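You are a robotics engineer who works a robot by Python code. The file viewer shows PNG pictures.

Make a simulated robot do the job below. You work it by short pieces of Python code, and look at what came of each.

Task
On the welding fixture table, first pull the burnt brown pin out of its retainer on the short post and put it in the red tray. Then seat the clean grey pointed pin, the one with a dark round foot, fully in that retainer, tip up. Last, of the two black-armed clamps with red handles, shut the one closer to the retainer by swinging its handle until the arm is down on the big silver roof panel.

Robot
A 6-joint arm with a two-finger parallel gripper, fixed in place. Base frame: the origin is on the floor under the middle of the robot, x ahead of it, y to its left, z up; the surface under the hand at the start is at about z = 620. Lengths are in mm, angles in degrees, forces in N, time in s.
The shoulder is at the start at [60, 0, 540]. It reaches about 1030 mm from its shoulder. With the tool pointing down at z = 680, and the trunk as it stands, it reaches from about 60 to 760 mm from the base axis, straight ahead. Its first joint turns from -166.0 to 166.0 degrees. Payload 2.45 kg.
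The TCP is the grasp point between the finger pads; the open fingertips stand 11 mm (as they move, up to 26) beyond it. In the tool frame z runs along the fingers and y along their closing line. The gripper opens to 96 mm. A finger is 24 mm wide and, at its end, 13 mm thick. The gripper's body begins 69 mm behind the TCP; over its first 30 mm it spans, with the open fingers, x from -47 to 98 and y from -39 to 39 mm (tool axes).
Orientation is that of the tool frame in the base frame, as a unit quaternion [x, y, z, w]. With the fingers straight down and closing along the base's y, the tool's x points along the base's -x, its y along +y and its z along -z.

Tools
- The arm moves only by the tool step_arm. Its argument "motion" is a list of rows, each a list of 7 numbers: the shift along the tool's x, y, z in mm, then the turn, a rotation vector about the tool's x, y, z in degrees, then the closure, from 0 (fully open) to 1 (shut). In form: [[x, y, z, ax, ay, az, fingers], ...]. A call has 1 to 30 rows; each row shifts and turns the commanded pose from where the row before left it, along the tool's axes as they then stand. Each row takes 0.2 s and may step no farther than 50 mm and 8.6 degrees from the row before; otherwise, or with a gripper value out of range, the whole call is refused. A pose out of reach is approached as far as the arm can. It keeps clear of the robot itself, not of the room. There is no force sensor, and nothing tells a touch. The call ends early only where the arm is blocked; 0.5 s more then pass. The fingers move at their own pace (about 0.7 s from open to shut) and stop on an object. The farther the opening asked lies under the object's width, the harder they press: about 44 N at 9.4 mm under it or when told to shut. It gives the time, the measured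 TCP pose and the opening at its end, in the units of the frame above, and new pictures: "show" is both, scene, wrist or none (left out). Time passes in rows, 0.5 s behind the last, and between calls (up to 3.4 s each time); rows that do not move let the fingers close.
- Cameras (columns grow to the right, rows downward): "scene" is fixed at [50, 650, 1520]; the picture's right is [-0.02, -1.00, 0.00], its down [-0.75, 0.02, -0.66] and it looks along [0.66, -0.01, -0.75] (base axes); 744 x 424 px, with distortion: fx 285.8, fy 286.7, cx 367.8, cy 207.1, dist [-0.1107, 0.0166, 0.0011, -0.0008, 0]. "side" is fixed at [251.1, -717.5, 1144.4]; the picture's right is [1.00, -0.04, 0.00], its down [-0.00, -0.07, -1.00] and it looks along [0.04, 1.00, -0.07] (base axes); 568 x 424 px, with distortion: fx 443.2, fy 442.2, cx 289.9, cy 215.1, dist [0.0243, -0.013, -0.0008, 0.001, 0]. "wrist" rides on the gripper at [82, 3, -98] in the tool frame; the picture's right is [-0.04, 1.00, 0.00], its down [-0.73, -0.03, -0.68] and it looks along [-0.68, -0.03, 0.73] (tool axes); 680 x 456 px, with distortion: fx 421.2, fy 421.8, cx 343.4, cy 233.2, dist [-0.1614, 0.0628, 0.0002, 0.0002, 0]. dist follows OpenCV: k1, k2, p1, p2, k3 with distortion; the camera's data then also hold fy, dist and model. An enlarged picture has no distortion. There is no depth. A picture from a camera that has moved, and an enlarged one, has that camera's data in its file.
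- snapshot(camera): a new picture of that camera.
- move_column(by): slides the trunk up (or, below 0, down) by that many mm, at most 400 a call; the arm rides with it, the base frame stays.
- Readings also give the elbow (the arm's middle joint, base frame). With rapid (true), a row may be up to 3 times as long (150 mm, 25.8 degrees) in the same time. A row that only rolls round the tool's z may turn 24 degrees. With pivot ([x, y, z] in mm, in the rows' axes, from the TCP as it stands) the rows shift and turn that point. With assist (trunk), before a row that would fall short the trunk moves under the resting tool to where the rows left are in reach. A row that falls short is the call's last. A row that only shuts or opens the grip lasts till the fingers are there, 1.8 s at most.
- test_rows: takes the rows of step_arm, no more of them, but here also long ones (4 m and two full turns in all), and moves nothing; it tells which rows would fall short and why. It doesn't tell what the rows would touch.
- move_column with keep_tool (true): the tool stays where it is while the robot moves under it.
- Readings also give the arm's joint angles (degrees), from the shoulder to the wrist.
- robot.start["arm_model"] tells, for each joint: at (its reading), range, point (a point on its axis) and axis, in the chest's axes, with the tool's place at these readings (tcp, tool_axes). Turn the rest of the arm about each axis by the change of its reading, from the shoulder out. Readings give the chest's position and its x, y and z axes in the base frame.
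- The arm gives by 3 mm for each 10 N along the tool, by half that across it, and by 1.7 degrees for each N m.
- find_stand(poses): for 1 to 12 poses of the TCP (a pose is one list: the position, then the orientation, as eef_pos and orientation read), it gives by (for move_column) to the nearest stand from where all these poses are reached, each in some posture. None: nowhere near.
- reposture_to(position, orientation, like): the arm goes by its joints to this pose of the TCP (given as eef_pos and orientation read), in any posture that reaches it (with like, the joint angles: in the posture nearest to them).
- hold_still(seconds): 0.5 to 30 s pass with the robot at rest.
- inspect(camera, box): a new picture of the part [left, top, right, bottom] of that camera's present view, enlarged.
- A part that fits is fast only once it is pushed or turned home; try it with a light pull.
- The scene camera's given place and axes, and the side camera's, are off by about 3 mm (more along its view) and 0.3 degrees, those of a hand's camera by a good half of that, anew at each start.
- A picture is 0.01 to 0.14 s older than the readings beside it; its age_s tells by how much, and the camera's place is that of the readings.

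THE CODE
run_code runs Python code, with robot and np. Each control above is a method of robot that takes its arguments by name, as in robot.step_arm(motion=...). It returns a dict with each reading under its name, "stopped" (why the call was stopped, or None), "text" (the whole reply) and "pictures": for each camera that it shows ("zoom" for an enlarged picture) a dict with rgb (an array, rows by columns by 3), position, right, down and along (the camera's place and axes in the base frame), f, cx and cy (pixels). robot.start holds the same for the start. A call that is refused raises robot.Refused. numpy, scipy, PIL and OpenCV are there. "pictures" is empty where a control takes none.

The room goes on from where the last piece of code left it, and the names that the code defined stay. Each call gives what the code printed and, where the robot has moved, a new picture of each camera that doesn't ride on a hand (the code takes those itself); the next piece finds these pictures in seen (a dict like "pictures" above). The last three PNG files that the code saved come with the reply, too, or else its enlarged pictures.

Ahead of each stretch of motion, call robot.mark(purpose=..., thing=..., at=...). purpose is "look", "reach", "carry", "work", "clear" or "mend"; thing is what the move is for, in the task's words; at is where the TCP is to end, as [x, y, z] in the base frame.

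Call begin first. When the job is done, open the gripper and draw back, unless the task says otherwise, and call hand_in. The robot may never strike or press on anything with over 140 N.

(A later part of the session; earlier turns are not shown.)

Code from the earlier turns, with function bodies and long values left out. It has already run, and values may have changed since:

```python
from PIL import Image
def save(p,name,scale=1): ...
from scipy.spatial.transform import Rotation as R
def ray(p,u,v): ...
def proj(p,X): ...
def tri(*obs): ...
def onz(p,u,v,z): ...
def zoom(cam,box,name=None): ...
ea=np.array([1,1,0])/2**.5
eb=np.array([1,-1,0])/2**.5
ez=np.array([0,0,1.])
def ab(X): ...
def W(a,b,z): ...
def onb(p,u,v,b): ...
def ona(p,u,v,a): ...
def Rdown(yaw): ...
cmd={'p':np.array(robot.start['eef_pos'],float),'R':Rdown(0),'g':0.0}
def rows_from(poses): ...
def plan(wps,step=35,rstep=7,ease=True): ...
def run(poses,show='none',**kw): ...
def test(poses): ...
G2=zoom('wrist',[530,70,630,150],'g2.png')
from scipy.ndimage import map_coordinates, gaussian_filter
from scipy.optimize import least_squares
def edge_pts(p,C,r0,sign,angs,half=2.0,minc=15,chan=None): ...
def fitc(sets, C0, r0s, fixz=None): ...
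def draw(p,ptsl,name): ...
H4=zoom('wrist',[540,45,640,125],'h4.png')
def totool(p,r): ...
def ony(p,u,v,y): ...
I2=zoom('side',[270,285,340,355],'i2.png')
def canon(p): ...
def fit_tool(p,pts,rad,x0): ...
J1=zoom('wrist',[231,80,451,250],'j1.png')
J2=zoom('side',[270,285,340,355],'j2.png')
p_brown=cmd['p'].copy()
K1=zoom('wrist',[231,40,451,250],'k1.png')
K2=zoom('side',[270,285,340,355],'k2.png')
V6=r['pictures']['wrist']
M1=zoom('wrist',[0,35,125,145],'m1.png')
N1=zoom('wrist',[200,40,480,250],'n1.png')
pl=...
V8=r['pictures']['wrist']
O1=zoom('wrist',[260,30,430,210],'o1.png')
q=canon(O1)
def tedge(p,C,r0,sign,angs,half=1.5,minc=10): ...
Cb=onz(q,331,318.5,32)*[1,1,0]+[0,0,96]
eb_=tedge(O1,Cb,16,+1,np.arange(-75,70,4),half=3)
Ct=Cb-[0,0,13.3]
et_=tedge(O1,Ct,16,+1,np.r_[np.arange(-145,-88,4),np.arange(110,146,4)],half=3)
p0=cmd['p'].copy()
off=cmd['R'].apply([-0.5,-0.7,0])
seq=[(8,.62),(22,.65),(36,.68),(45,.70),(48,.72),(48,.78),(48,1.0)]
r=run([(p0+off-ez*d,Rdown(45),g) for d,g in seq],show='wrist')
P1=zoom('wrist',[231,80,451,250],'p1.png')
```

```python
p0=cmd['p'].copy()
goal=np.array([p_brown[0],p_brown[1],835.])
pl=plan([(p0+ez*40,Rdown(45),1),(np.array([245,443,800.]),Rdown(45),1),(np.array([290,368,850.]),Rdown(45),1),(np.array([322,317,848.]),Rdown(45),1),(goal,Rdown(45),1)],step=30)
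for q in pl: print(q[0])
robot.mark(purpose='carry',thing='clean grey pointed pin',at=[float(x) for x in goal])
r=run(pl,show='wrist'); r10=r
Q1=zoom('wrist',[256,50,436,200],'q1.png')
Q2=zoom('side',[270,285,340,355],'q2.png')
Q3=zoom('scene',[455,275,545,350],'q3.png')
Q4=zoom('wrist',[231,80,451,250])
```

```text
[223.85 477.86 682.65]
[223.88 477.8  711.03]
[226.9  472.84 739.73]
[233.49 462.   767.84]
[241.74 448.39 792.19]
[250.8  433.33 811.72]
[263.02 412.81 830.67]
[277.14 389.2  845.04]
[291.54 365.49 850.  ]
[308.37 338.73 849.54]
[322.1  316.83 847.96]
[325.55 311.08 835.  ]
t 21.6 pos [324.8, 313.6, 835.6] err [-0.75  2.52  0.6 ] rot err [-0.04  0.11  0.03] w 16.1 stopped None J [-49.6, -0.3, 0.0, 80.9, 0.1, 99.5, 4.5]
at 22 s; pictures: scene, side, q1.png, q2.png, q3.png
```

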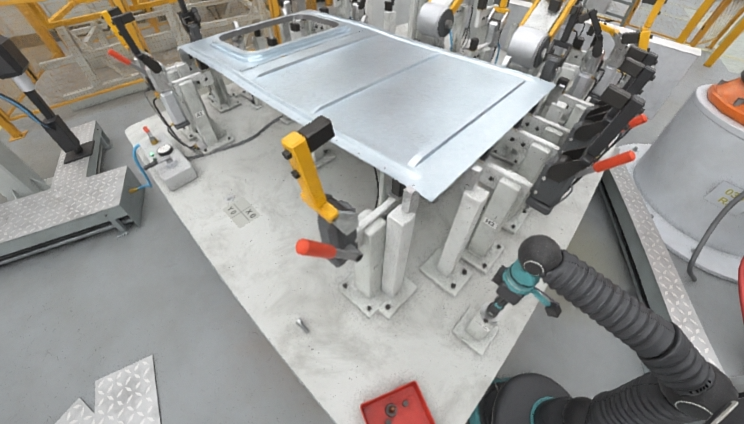

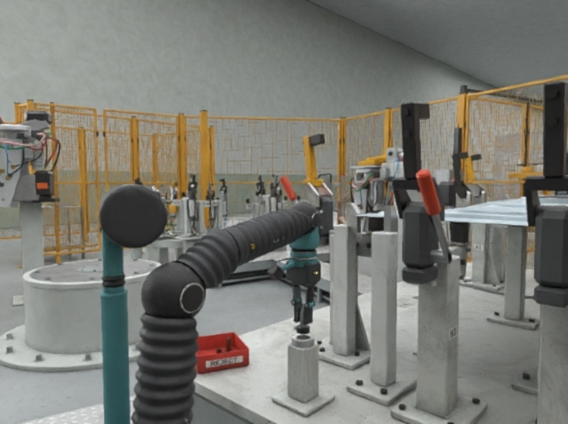

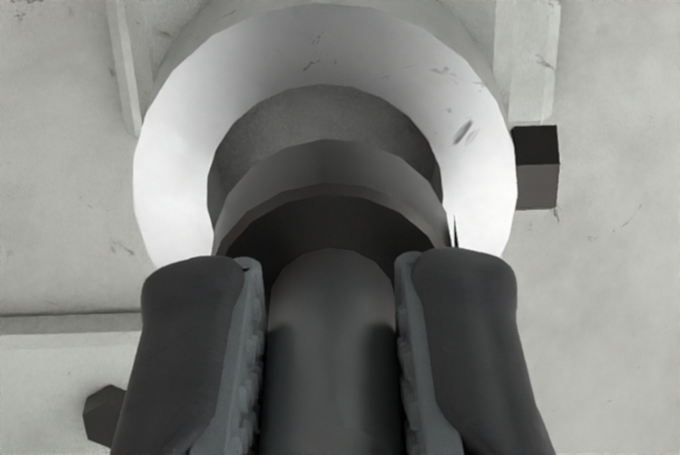

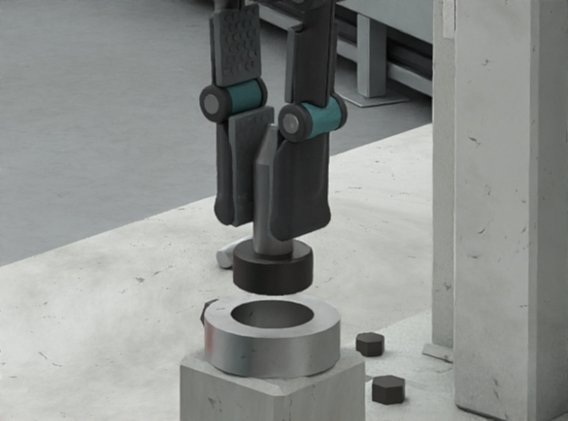

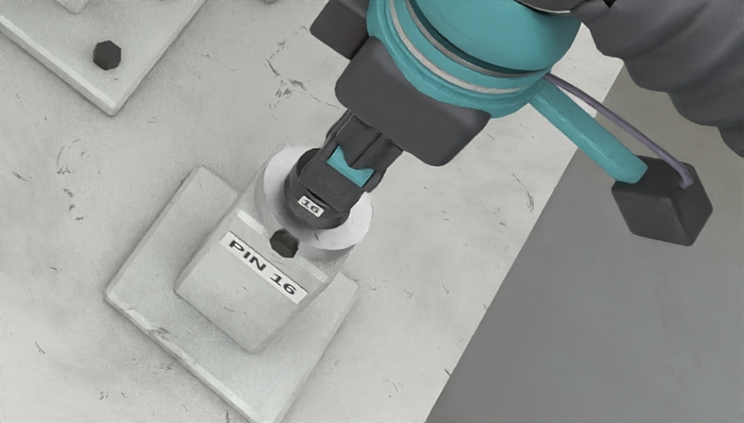

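```python
def ring_fit(p,C):
    for it in range(2):
        ii=tedge(p,C,16.5,+1,np.arange(-95,96,4),half=2.0 if it==0 else 1.0,minc=15)
        oo=tedge(p,C,26.84,-1,np.r_[np.arange(-120,-50,3),np.arange(-10,10,3),np.arange(50,120,3)],half=2.0 if it==0 else 1.0,minc=10)
        q=canon(p); O=q['position']
        D=np.array([ray(q,*uv)[1] for uv in np.r_[ii,oo]]); rad=np.r_[[16.5]*len(ii),[26.84]*len(oo)]
        def res(x):
            X=O+D*((x[2]-O[2])/D[:,2])[:,None]; return np.hypot(X[:,0]-x[0],X[:,1]-x[1])-rad
        s=least_squares(res,C,loss='cauchy',f_scale=0.1); C=s.x
    return C,float(np.median(abs(s.fun))),ii,oo
Cr,e,ii,oo=ring_fit(Q1,np.array([0,-1,60.])); print('ring',Cr,e)
fb=tedge(P1,np.array([0,0,49.5]),16,+1,np.arange(-72,66,3),half=2); print('foot bottom at pick',fit_tool(P1,fb,16,[0,0,49.5]))
fq=tedge(Q1,np.array([0,0,49.5]),16,+1,np.arange(-72,66,3),half=1.2,minc=5); print('foot bottom now',fit_tool(Q1,fq,16,[0,0,49.5]))
draw(Q1,[ii,oo,fq],'d.png')
def hedge(p,v0,v1,u0,u1):
    im=p['rgb'].astype(float).mean(2)[v0:v1].mean(0); g=abs(np.gradient(im))[u0:u1]; i=int(np.argmax(g)); lo,hi=max(i-2,0),min(i+3,len(g))
    return u0+(g[lo:hi]*np.arange(lo,hi)).sum()/g[lo:hi].sum()
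print('foot L,R',hedge(Q2,270,280,228,238),hedge(Q2,262,278,308,318))
print('bore L,R',hedge(Q2,313,316,226,236),hedge(Q2,313,316,309,319))
print('ring L,R',hedge(Q2,330,345,200,209),hedge(Q2,325,345,336,346))
print('brown L,R',hedge(K2,232,246,226,236),hedge(K2,225,245,306,316))
Image.fromarray(Q2['rgb'][200:400,170:370]).resize((1000,1000),Image.LANCZOS).save('h3b.png')
```

```text
ring [ 1.98 -0.91 61.53] 0.04817739421853062
foot bottom at pick (array([-0.31,  0.05, 51.13]), 0.044)
foot bottom now (array([ 1.12,  0.35, 47.68]), 0.117)
foot L,R 232.5622355172917 312.5907643312102
bore L,R 230.2687290346627 313.5383951682485
ring L,R 204.29293893129773 339.7611392279448
brown L,R 230.59618946811327 310.54044077134984
at 22 s; pictures: d.png, h3b.png
```

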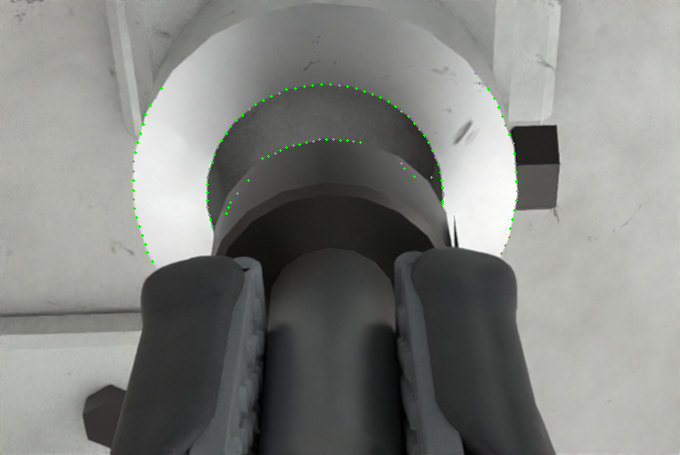

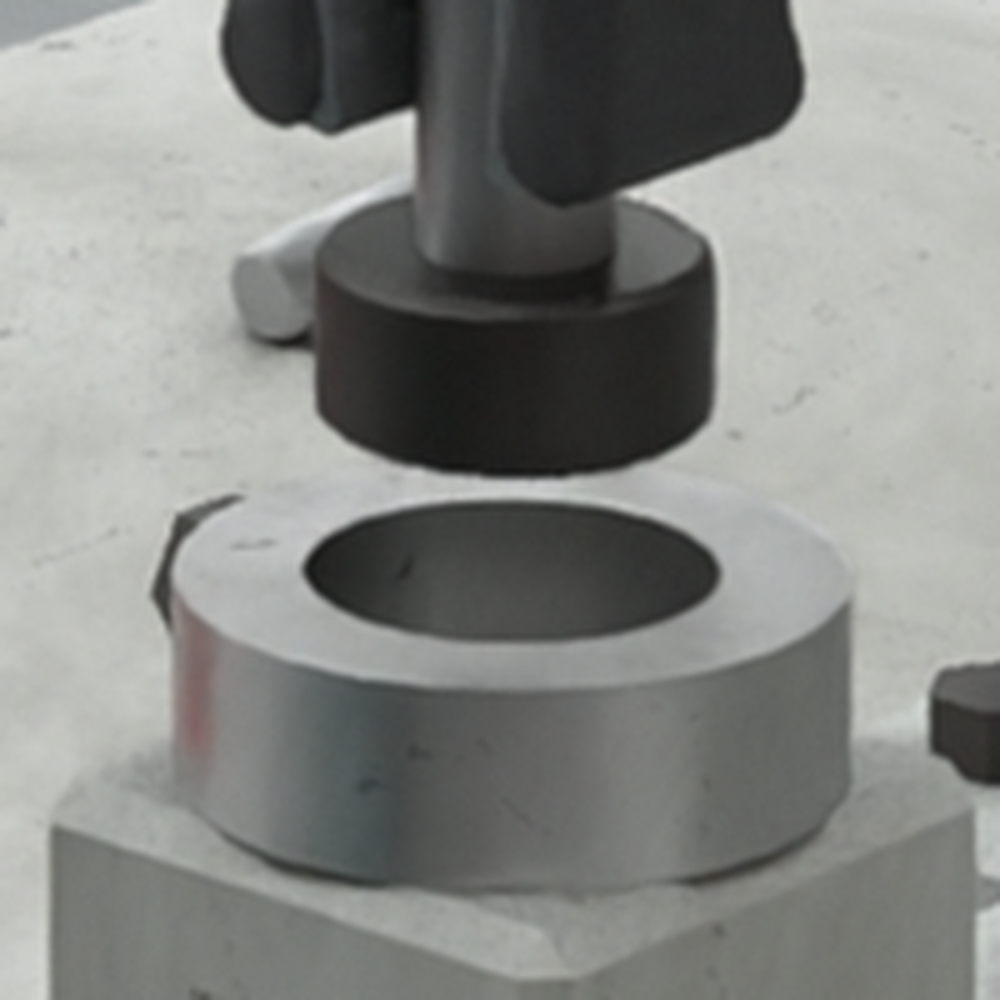

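```python
p0=cmd['p'].copy(); off=-1.5*ea+1.0*eb
robot.mark(purpose='carry',thing='clean grey pointed pin',at=[float(x) for x in p0+off-ez*8])
r=run([(p0+off-ez*4,Rdown(45),1),(p0+off-ez*8,Rdown(45),1)],show='wrist'); r11=r
Q1=zoom('wrist',[256,50,436,200],'q1.png')
Q2=zoom('side',[270,285,340,355],'q2.png')
Cr,e,ii,oo=ring_fit(Q1,np.array([0.5,0,53.5])); print('ring',Cr,e)
print('foot at pick',fit_tool(P1,fb,15.85,[0,0,49.5]))
Image.fromarray(Q2['rgb'][200:400,170:370]).resize((1000,1000),Image.LANCZOS).save('h3b.png')
print('foot L,R',hedge(Q2,286,296,226,238),hedge(Q2,280,295,306,318))
```

```text
t 22.5 pos [323.2, 311.3, 829.6] err [-2.    1.98  2.6 ] rot err [-0.04  0.11  0.03] w 16.1 stopped None J [-49.5, -0.9, 0.0, 82.7, 0.1, 98.3, 4.5]
ring [-0.14 -0.2  54.39] 0.04639082771171665
foot at pick (array([ 0.46,  0.09, 49.73]), 0.044)
foot L,R 229.9793187347932 310.05733491498614
at 22 s; pictures: scene, side, q1.png, q2.png, h3b.png
```

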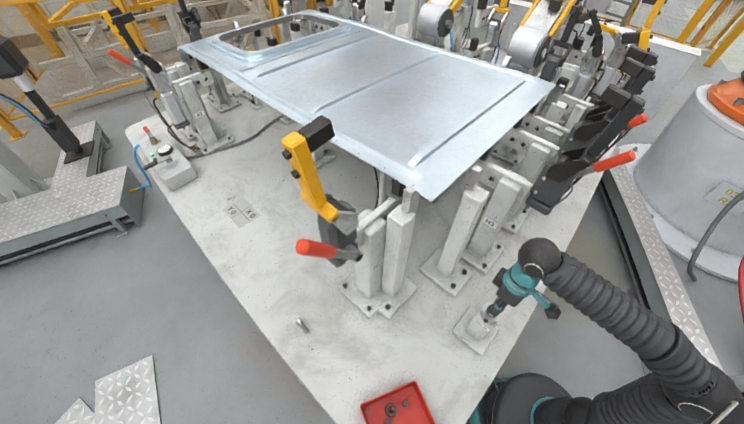

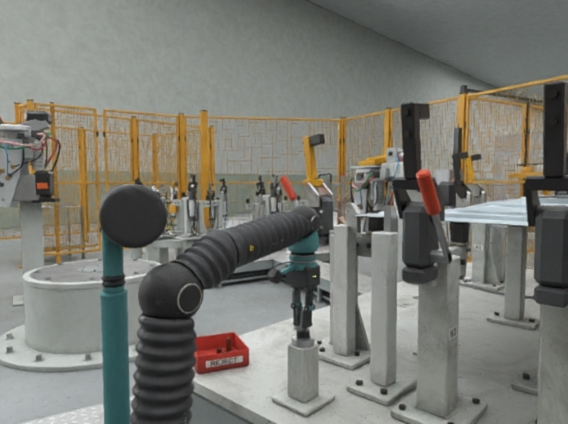

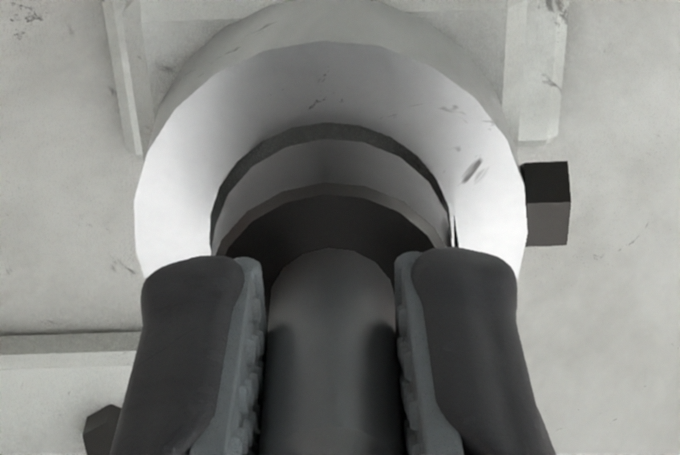

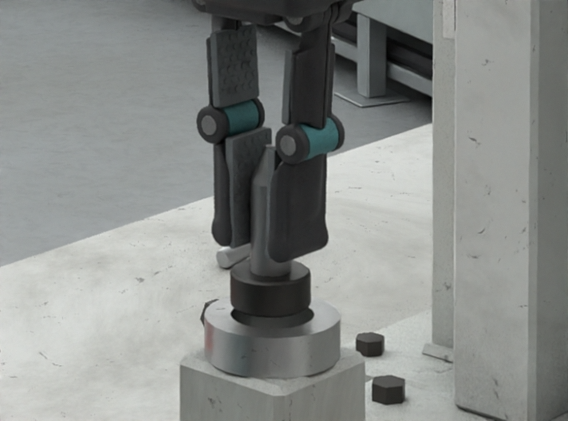

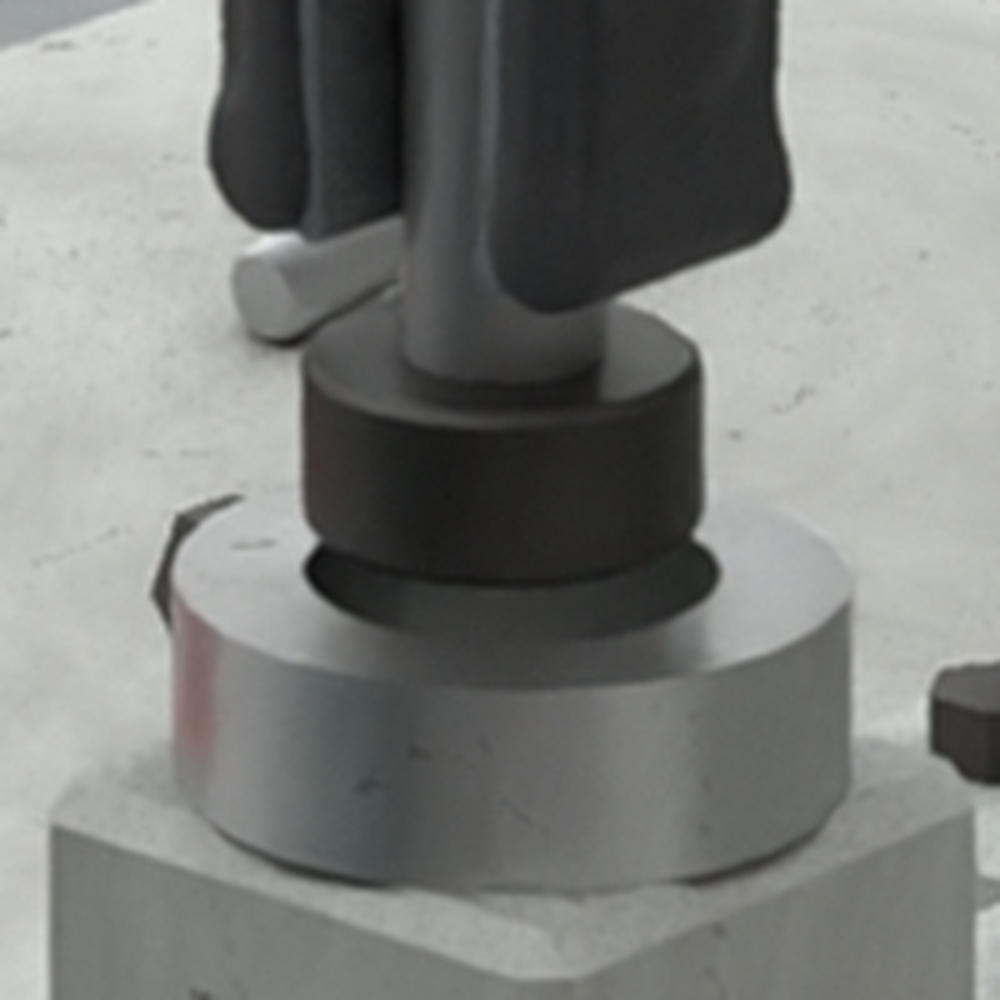

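```python
p0=cmd['p'].copy(); off=0.7*ea+0.35*eb
robot.mark(purpose='carry',thing='clean grey pointed pin',at=[float(x) for x in p0+off-ez*12])
r=run([(p0+off-ez*d,Rdown(45),1) for d in (2,4,6,9,12)],show='wrist'); r12=r
Q1=zoom('wrist',[256,50,436,200],'q1.png')
Q2=zoom('side',[270,285,340,355],'q2.png')
Cr,e,ii,oo=ring_fit(Q1,np.array([0.5,0,42.5])); print('ring',Cr,e)
Image.fromarray(Q2['rgb'][200:400,170:370]).resize((1000,1000),Image.LANCZOS).save('h3b.png')
```

```text
t 23.8 pos [325.2, 309.6, 816.3] err [-0.74  0.04  1.3 ] rot err [-0.04  0.11  0.03] w 16.1 stopped None J [-49.4, -1.2, 0.0, 85.1, 0.1, 96.2, 4.3]
ring [ 0.6   0.73 40.85] 0.04318537585010773
at 24 s; pictures: scene, side, q1.png, q2.png, h3b.png
```

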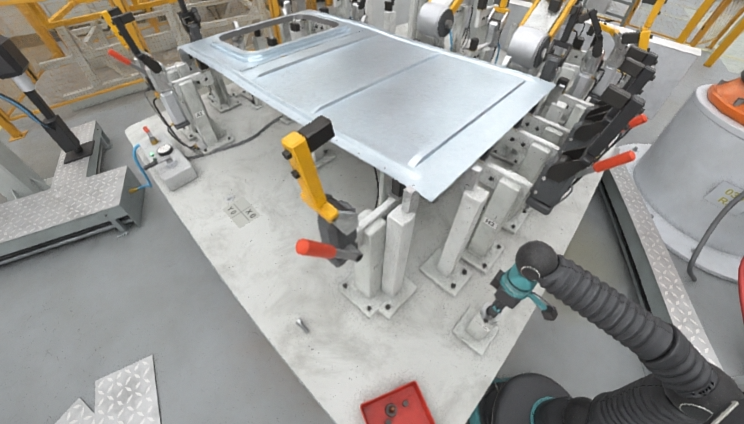

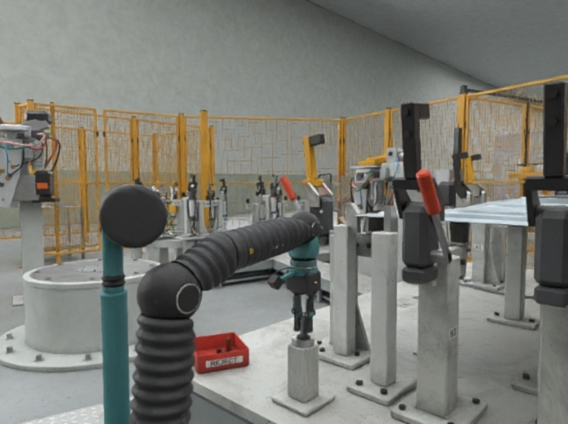

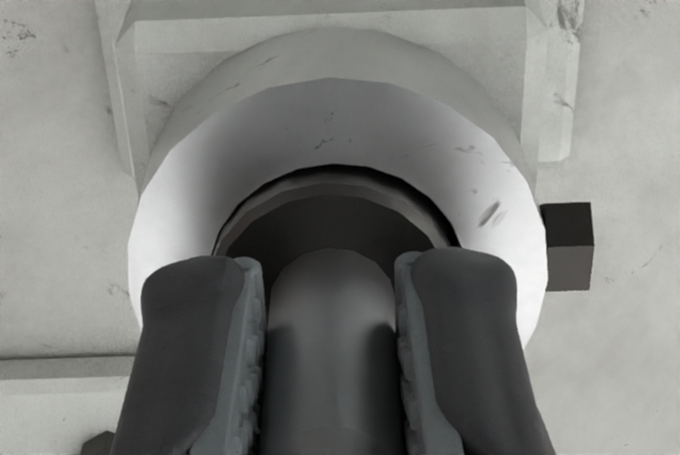

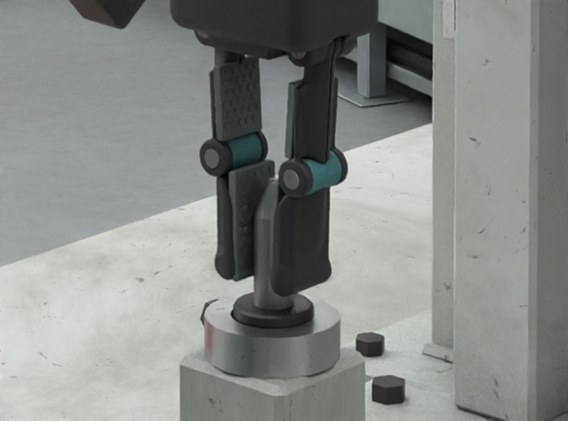

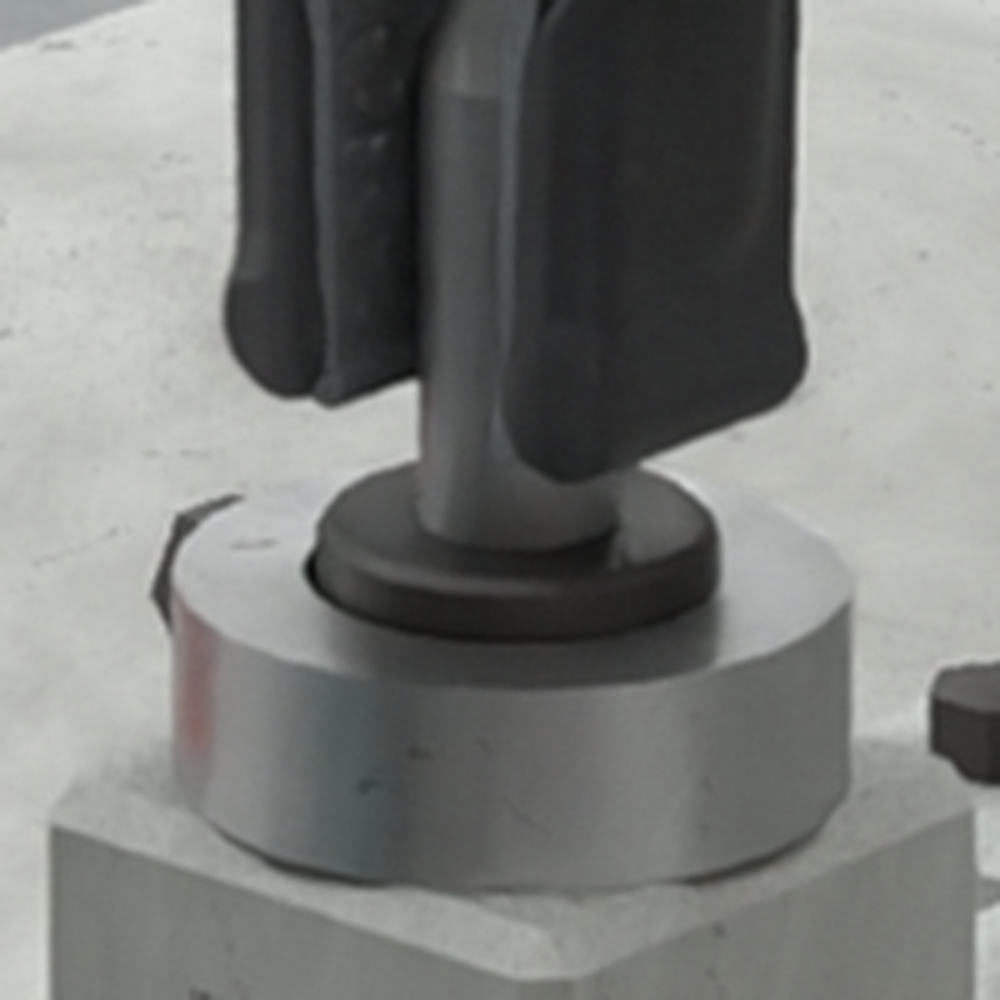

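```python
p0=cmd['p'].copy(); off=-0.5*eb
robot.mark(purpose='work',thing='clean grey pointed pin',at=[float(x) for x in p0+off-ez*8])
r=run([(p0+off-ez*d,Rdown(45),1) for d in (3,6,9,11.5,13.5)],show='wrist'); r13=r
Q1=zoom('wrist',[256,50,436,200],'q1.png')
Q2=zoom('side',[270,285,340,355],'q2.png')
Cr,e,ii,oo=ring_fit(Q1,np.array([0.5,0,33.5])); print('ring',Cr,e, cmd['p'])
Image.fromarray(np.hstack([Q2['rgb'][220:400,180:360],J2['rgb'][220:400,180:360]])).resize((1440,720),Image.LANCZOS).save('h3b.png')
```

```text
t 25.0 pos [324.6, 311.3, 809.6] err [-0.99  1.38  8.1 ] rot err [ 0.3  -0.12  0.03] w 16.1 stopped None J [-49.4, -1.6, 0.0, 86.6, 0.1, 94.7, 4.3]
ring [ 0.84  0.56 34.41] 0.04341365337621106 [325.59 309.92 801.5 ]
at 25 s; pictures: scene, side, q1.png, q2.png, h3b.png
```

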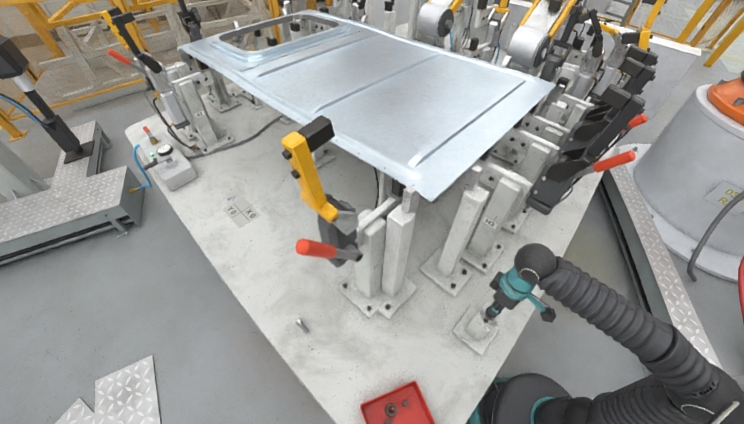

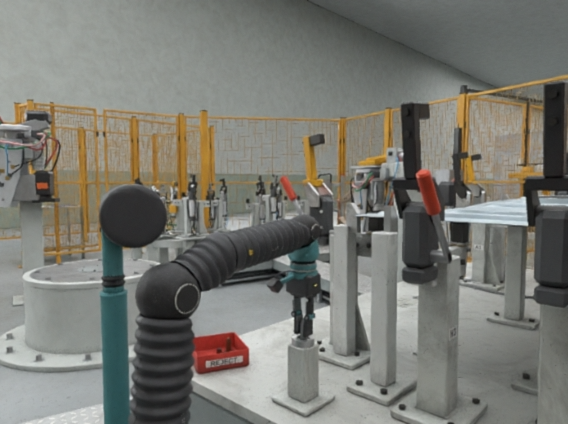

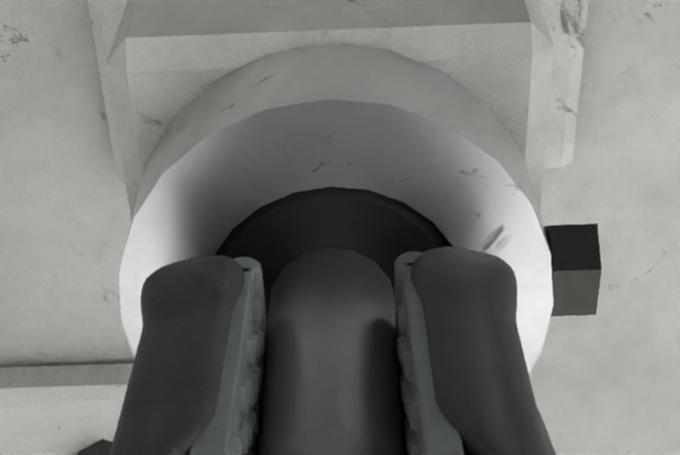

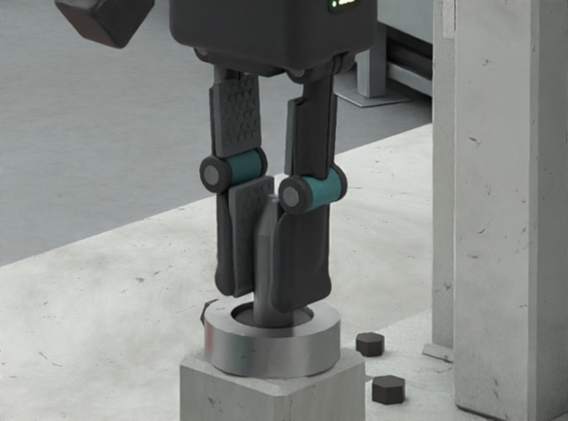

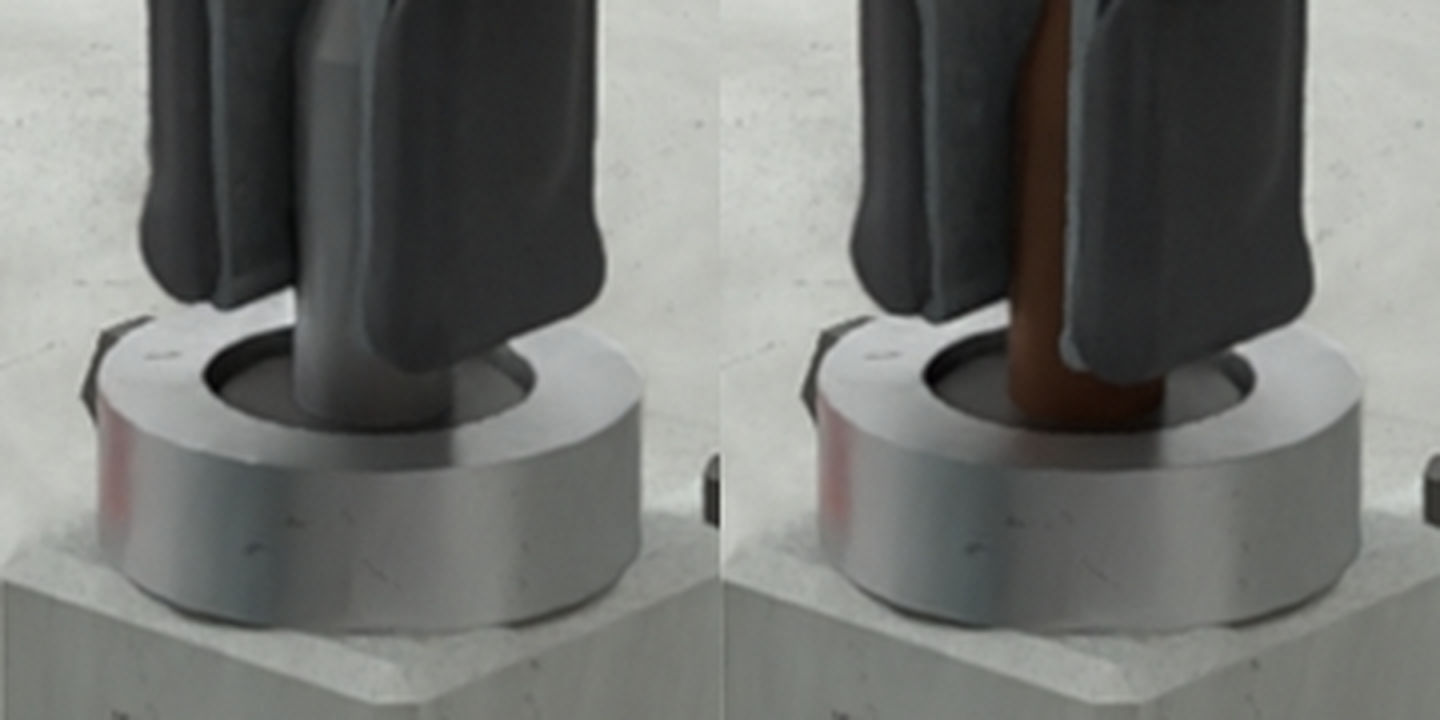

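```python
Cj,e,_,_=ring_fit(J1,np.array([0.5,0,32.5])); print('ring when brown gripped',Cj,e)
print('brown tip before/after pull',onz(canon(J1),345,390,-7),onz(canon(K1),345,403,-7))
fbn=tedge(N1,np.array([0,0,49.5]),16,+1,np.arange(-70,70,3),half=2.5); print('brown foot',fit_tool(N1,fbn,15.85,[0,0,49.5]))
for nm,p,pts in (('brown',N1,fbn),('grey',P1,fb)):
    q=canon(p); O=q['position']; D=np.array([ray(q,*uv)[1] for uv in pts])
    for x0 in (0.0,0.5,1.0):
        def res(x):
            X=O+D*((x[1]-O[2])/D[:,2])[:,None]; return np.hypot(X[:,0]-x0,X[:,1]-x[0])-15.85
        print(nm,x0,least_squares(res,[0,50],loss='cauchy',f_scale=0.1).x)
en=lambda a:np.clip((a.astype(float)/140)**0.7*255,0,255).astype(np.uint8)
ims=[en(p['rgb'][290:340,220:325]) for p in (Q2,J2,I2)]
Image.fromarray(np.vstack(ims)).resize((840,1200),Image.BICUBIC).save('h3b.png')
```

```text
ring when brown gripped [ 0.47 -0.43 32.96] 0.051165471749529345
brown tip before/after pull [ 1.43 -0.06 -7.  ] [ 1.43  0.07 -7.  ]
brown foot (array([-1.02,  0.05, 51.3 ]), 0.085)
brown 0.0 [ 0.1  48.72]
brown 0.5 [ 0.12 47.53]
brown 1.0 [ 0.13 46.35]
grey 0.0 [ 0.06 50.82]
grey 0.5 [ 0.09 49.64]
grey 1.0 [ 0.13 48.47]
at 25 s; pictures: h3b.png
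```

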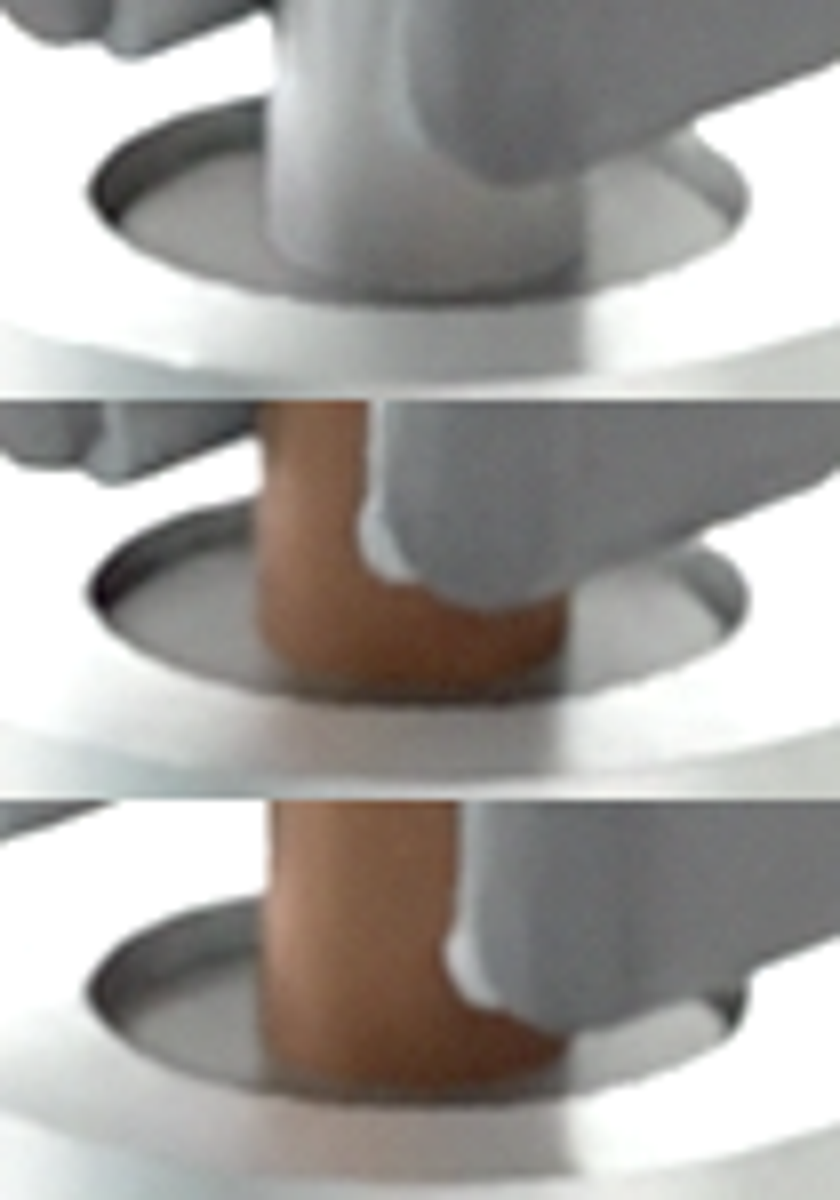

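```python
p0=cmd['p'].copy()
robot.mark(purpose='work',thing='clean grey pointed pin',at=[float(x) for x in p0+ez*8])
r=run([(p0+ez*d,Rdown(45),1) for d in (4,7.5,9.2)],show='wrist'); r14=r
Q1b=zoom('wrist',[256,50,436,200],'q1.png')
Q2b=zoom('side',[270,285,340,355])
Cr,e,ii,oo=ring_fit(Q1b,np.array([0.5,0,35])); print('ring',Cr,e, cmd['p'])
ims=[en(p['rgb'][290:340,220:325]) for p in (Q2b,Q2)]
Image.fromarray(np.vstack(ims)).resize((840,800),Image.BICUBIC).save('h3b.png')
```

```text
t 25.9 pos [325.8, 309.5, 811.4] err [ 0.21 -0.42  0.7 ] rot err [0.17 0.19 0.18] w 16.1 stopped None J [-49.3, -1.5, 0.0, 86.0, 0.3, 95.4, 4.2]
ring [ 0.38  0.72 36.54] 0.04931831063153069 [325.59 309.92 810.7 ]
at 26 s; pictures: scene, side, q1.png, h3b.png
```

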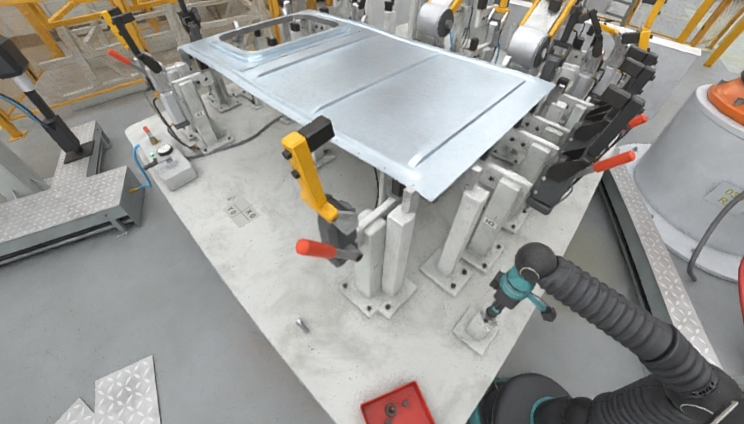

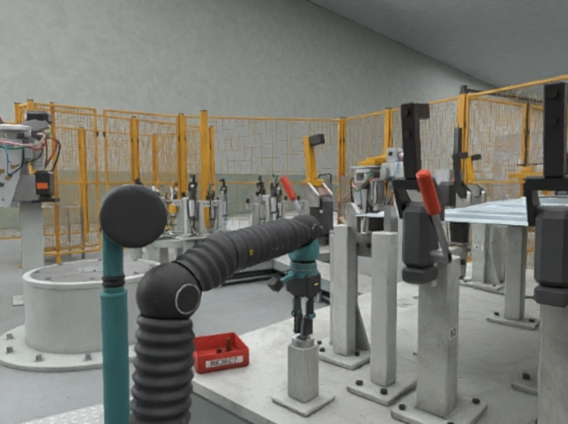

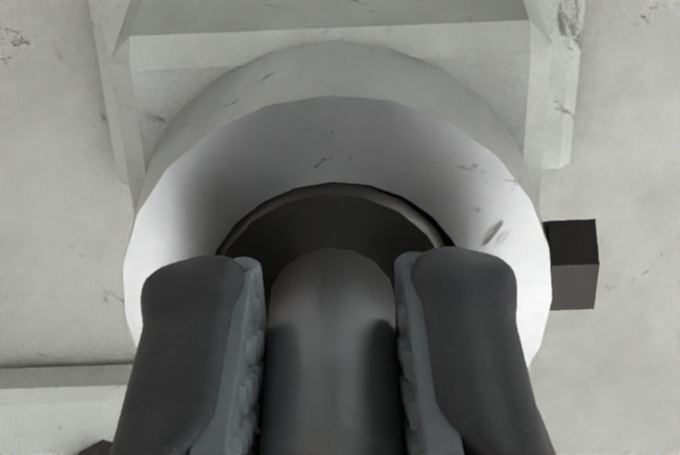

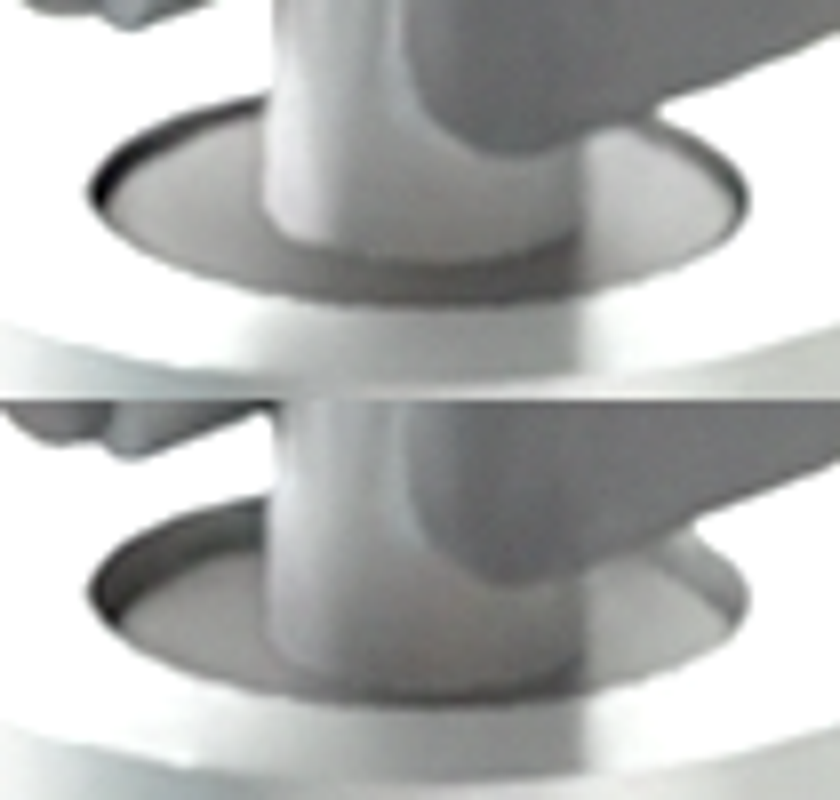

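```python
p0=cmd['p'].copy()-0.4*eb
robot.mark(purpose='work',thing='clean grey pointed pin',at=[float(x) for x in p0-ez*2.2])
r=run([(p0-ez*d,Rdown(45),1) for d in (3,7,10.5,13)],show='wrist'); r15=r
Q1c=zoom('wrist',[256,50,436,200],'q1.png')
Q2c=zoom('side',[270,285,340,355])
Cr,e,ii,oo=ring_fit(Q1c,np.array([0.5,0,34])); print('ring',Cr,e, cmd['p'])
ims=[en(p['rgb'][290:340,220:325]) for p in (Q2c,Q2,I2)]
Image.fromarray(np.vstack(ims)).resize((840,1200),Image.BICUBIC).save('h3b.png')
```

```text
t 27.0 pos [324.9, 309.8, 808.4] err [-0.41 -0.4  10.7 ] rot err [ 0.49 -0.29  0.03] w 16.1 stopped None J [-49.3, -1.8, 0.0, 87.1, 0.2, 94.3, 4.3]
ring [ 0.21  0.78 32.92] 0.04624011702862951 [325.31 310.2  797.7 ]
at 27 s; pictures: scene, side, q1.png, h3b.png
```

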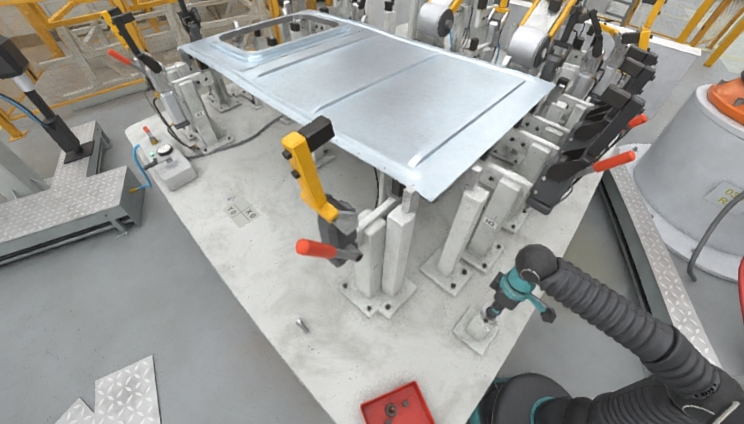

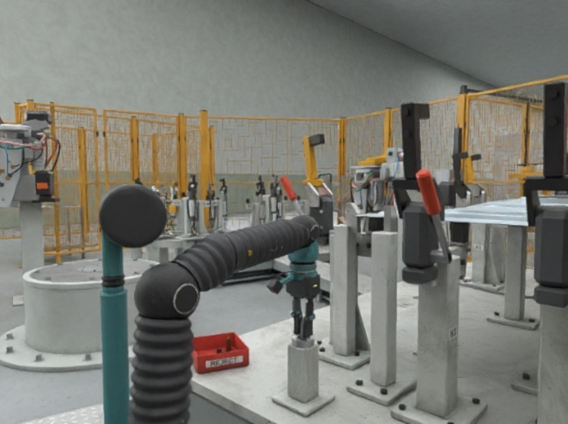

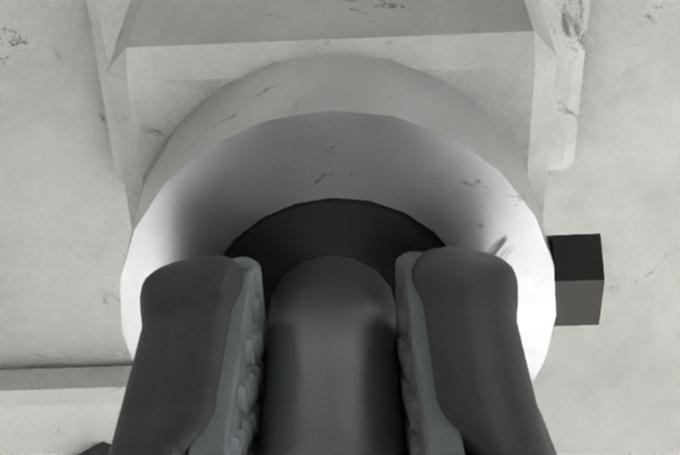

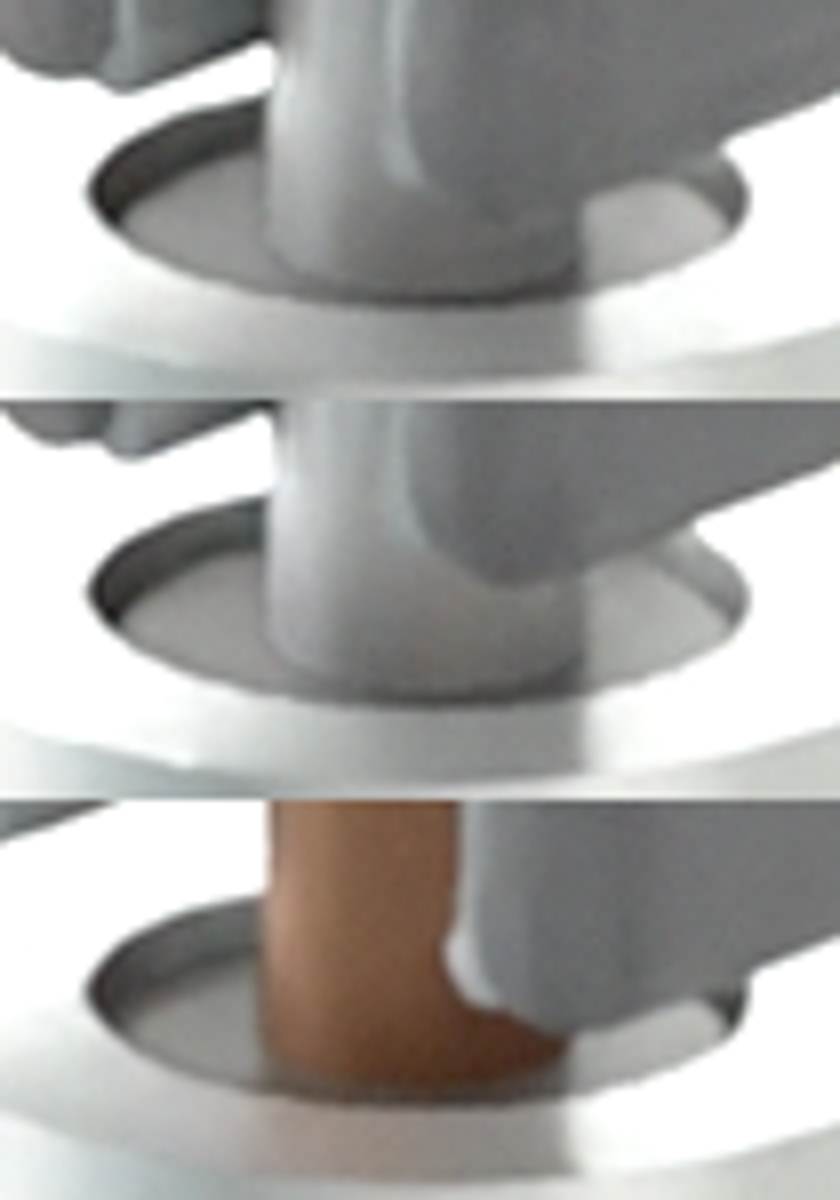

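```python
AM=robot.start['arm_model']; idx=[0,1,3,4,5,6]
q0=np.array(AM['at'])[idx]; PT=np.array(AM['point'])[idx]; AX=np.array(AM['axis'])[idx]; LIM=np.array(AM['range'])[idx]
Rt0=R.from_matrix(np.array(AM['tool_axes']).T)
def fk(q,chest=np.array([0.6,-0.3,539.4])):
    Rm=R.identity(); t=np.zeros(3); pts=[]
    for i in range(6):
        pts.append(Rm.apply(PT[i])+t+chest)
        Ri=R.from_rotvec(AX[i]/np.linalg.norm(AX[i])*np.radians(q[i]-q0[i]))
        t=Rm.apply(PT[i]-Ri.apply(PT[i]))+t; Rm=Rm*Ri
    return Rm.apply(AM['tcp'])+t+chest,Rm*Rt0,pts
def ik(p,Rr,qs,dz=0):
    def res(q):
        a,b,_=fk(q,np.array([0.6,-0.3,539.4+dz])); return np.r_[a-p,(b*Rr.inv()).as_rotvec()*200]
    s=least_squares(res,np.clip(qs,LIM[:,0]+.1,LIM[:,1]-.1),bounds=(LIM[:,0],LIM[:,1])); return s.x,float(np.linalg.norm(s.fun))
def Rside(phi,up=True):
    zt=ea*np.cos(np.radians(phi))-ez*np.sin(np.radians(phi)); yt=eb if up else -eb
    return R.from_matrix(np.array([np.cross(yt,zt),yt,zt]).T)
qn=np.array(r15['joint angles'])[idx]; print(fk(qn)[0])
np.set_printoptions(precision=1,suppress=True)
def grip_pt(th,rr=168,pv=(502,335,1000)): return W(pv[0]+rr*np.sin(np.radians(th)),pv[1],pv[2]+rr*np.cos(np.radians(th)))
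for s6 in (130,-130):
    print(ik(grip_pt(-35.5),Rside(10),np.array([15,0,50,-60,65,s6])))
qg,_=ik(grip_pt(-35.5),Rside(10),np.array([15,0,50,-60,65,-130]))
for th,phi in [(-35,0),(-35,10),(-35,20),(0,10),(0,20),(35,20),(35,30),(65,25),(65,35),(-65,10),(-90,10),(-135,10),(-135,-10)]:
    print(th,phi,ik(grip_pt(th),Rside(phi),qg),ik(grip_pt(th),Rside(phi),qg,75))
T1_=zoom('scene',[510,130,640,225],'t1.png')
T2_=zoom('side',[385,160,475,290],'t2.png')
T3_=zoom('scene',[405,100,585,230],'t3.png')
```

```text
[326.   309.39 806.38]
(array([ 18.8,  -4.6,  66.2,  67.9,  72.5, 124.2]), 1.8788345937272584e-13)
(array([ -12.8,  -16.4,   78.7,   -1.4,   35.1, -172. ]), 131.64318306496412)
-35 0 (array([ -12.4,  -19.2,   87.1,   -1. ,   19.5, -172. ]), 127.13357782230582) (array([ -12.6,  -23.3,  102.7,   -4.8,    7.3, -172. ]), 126.18116456110712)
-35 10 (array([ -12.9,  -16.2,   78.3,   -1.3,   35.2, -172. ]), 131.3995566740814) (array([ -13.6,  -21.6,   95.8,   -5.9,   22.3, -172. ]), 130.10739621781715)
-35 20 (array([ -12.8,  -11.4,   67. ,   -0.2,   52.1, -172. ]), 135.4684500700866) (array([ -14.6,  -18.7,   88. ,   -6.6,   37. , -172. ]), 133.9730285555433)
0 10 (array([ -15.9,   -1.6,   57.6,    2.3,   42.9, -172. ]), 113.73575006138164) (array([ -17.4,   -9.4,   80.9,   -4.3,   25.4, -172. ]), 113.09242845921062)
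0 20 (array([  -2.5,   25.4,    2. ,   31.3,   88.3, -172. ]), 97.67183012657831) (array([ -17.8,   -5.7,   71. ,   -3.6,   41.7, -172. ]), 117.4880656668481)
35 20 (array([ -12.4,   31.1,    2. ,   19.7,   79.2, -172. ]), 92.99760011141471) (array([ -21.1,    3.8,   65.9,   -4.6,   37.1, -172. ]), 103.52716805908344)
35 30 (array([ -12.4,   30.9,    2. ,   19.7,   83.9, -172. ]), 98.30496493824953) (array([ -20.5,   10.7,   49.7,   -1. ,   57.5, -172. ]), 108.00510824066347)
65 25 (array([ -16.5,   36.3,    2. ,   14.8,   79.6, -172. ]), 93.16611257533825) (array([ -23.1,    8.9,   68.1,   -7.2,   34.2, -172. ]), 97.29902719710513)
65 35 (array([ -16.6,   36.2,    2. ,   14.7,   84.3, -172. ]), 96.7215040798089) (array([ -23.2,   14.3,   54.9,   -4.9,   52.3, -172. ]), 102.38741181214058)
-65 10 (array([ -11. ,  -26.6,   97.4,   -5.3,   25.8, -172. ]), 143.057800815853) (array([ -10.8,  -30.1,  111.7,   -8.7,   14.6, -172. ]), 141.10960089456754)
-90 10 (array([ -10.1,  -31.6,  111.8,   -8.5,   16.1, -172. ]), 145.2787607456619) (array([  -9.1,  -33.3,  124.5,  -11.8,    4.6, -172. ]), 142.61864017190263)
-135 10 (array([ 22.2, -14.9, 115.6, -96.3, -66. , -97.4]), 2.1683801108874072e-13) (array([  22.2,  -12.9,  125.3,  -91. ,  -65.3, -110.2]), 6.219275557631403e-13)
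-135 -10 (array([  22.2,  -12.8,  125.5,  -71.3,  -73.5, -117.5]), 5.87157020663641e-13) (array([  22.2,   -8.2,  133.5,  -68.3,  -77.8, -129.7]), 1.1136378150977757e-12)
at 27 s; pictures: t1.png, t2.png, t3.png
```

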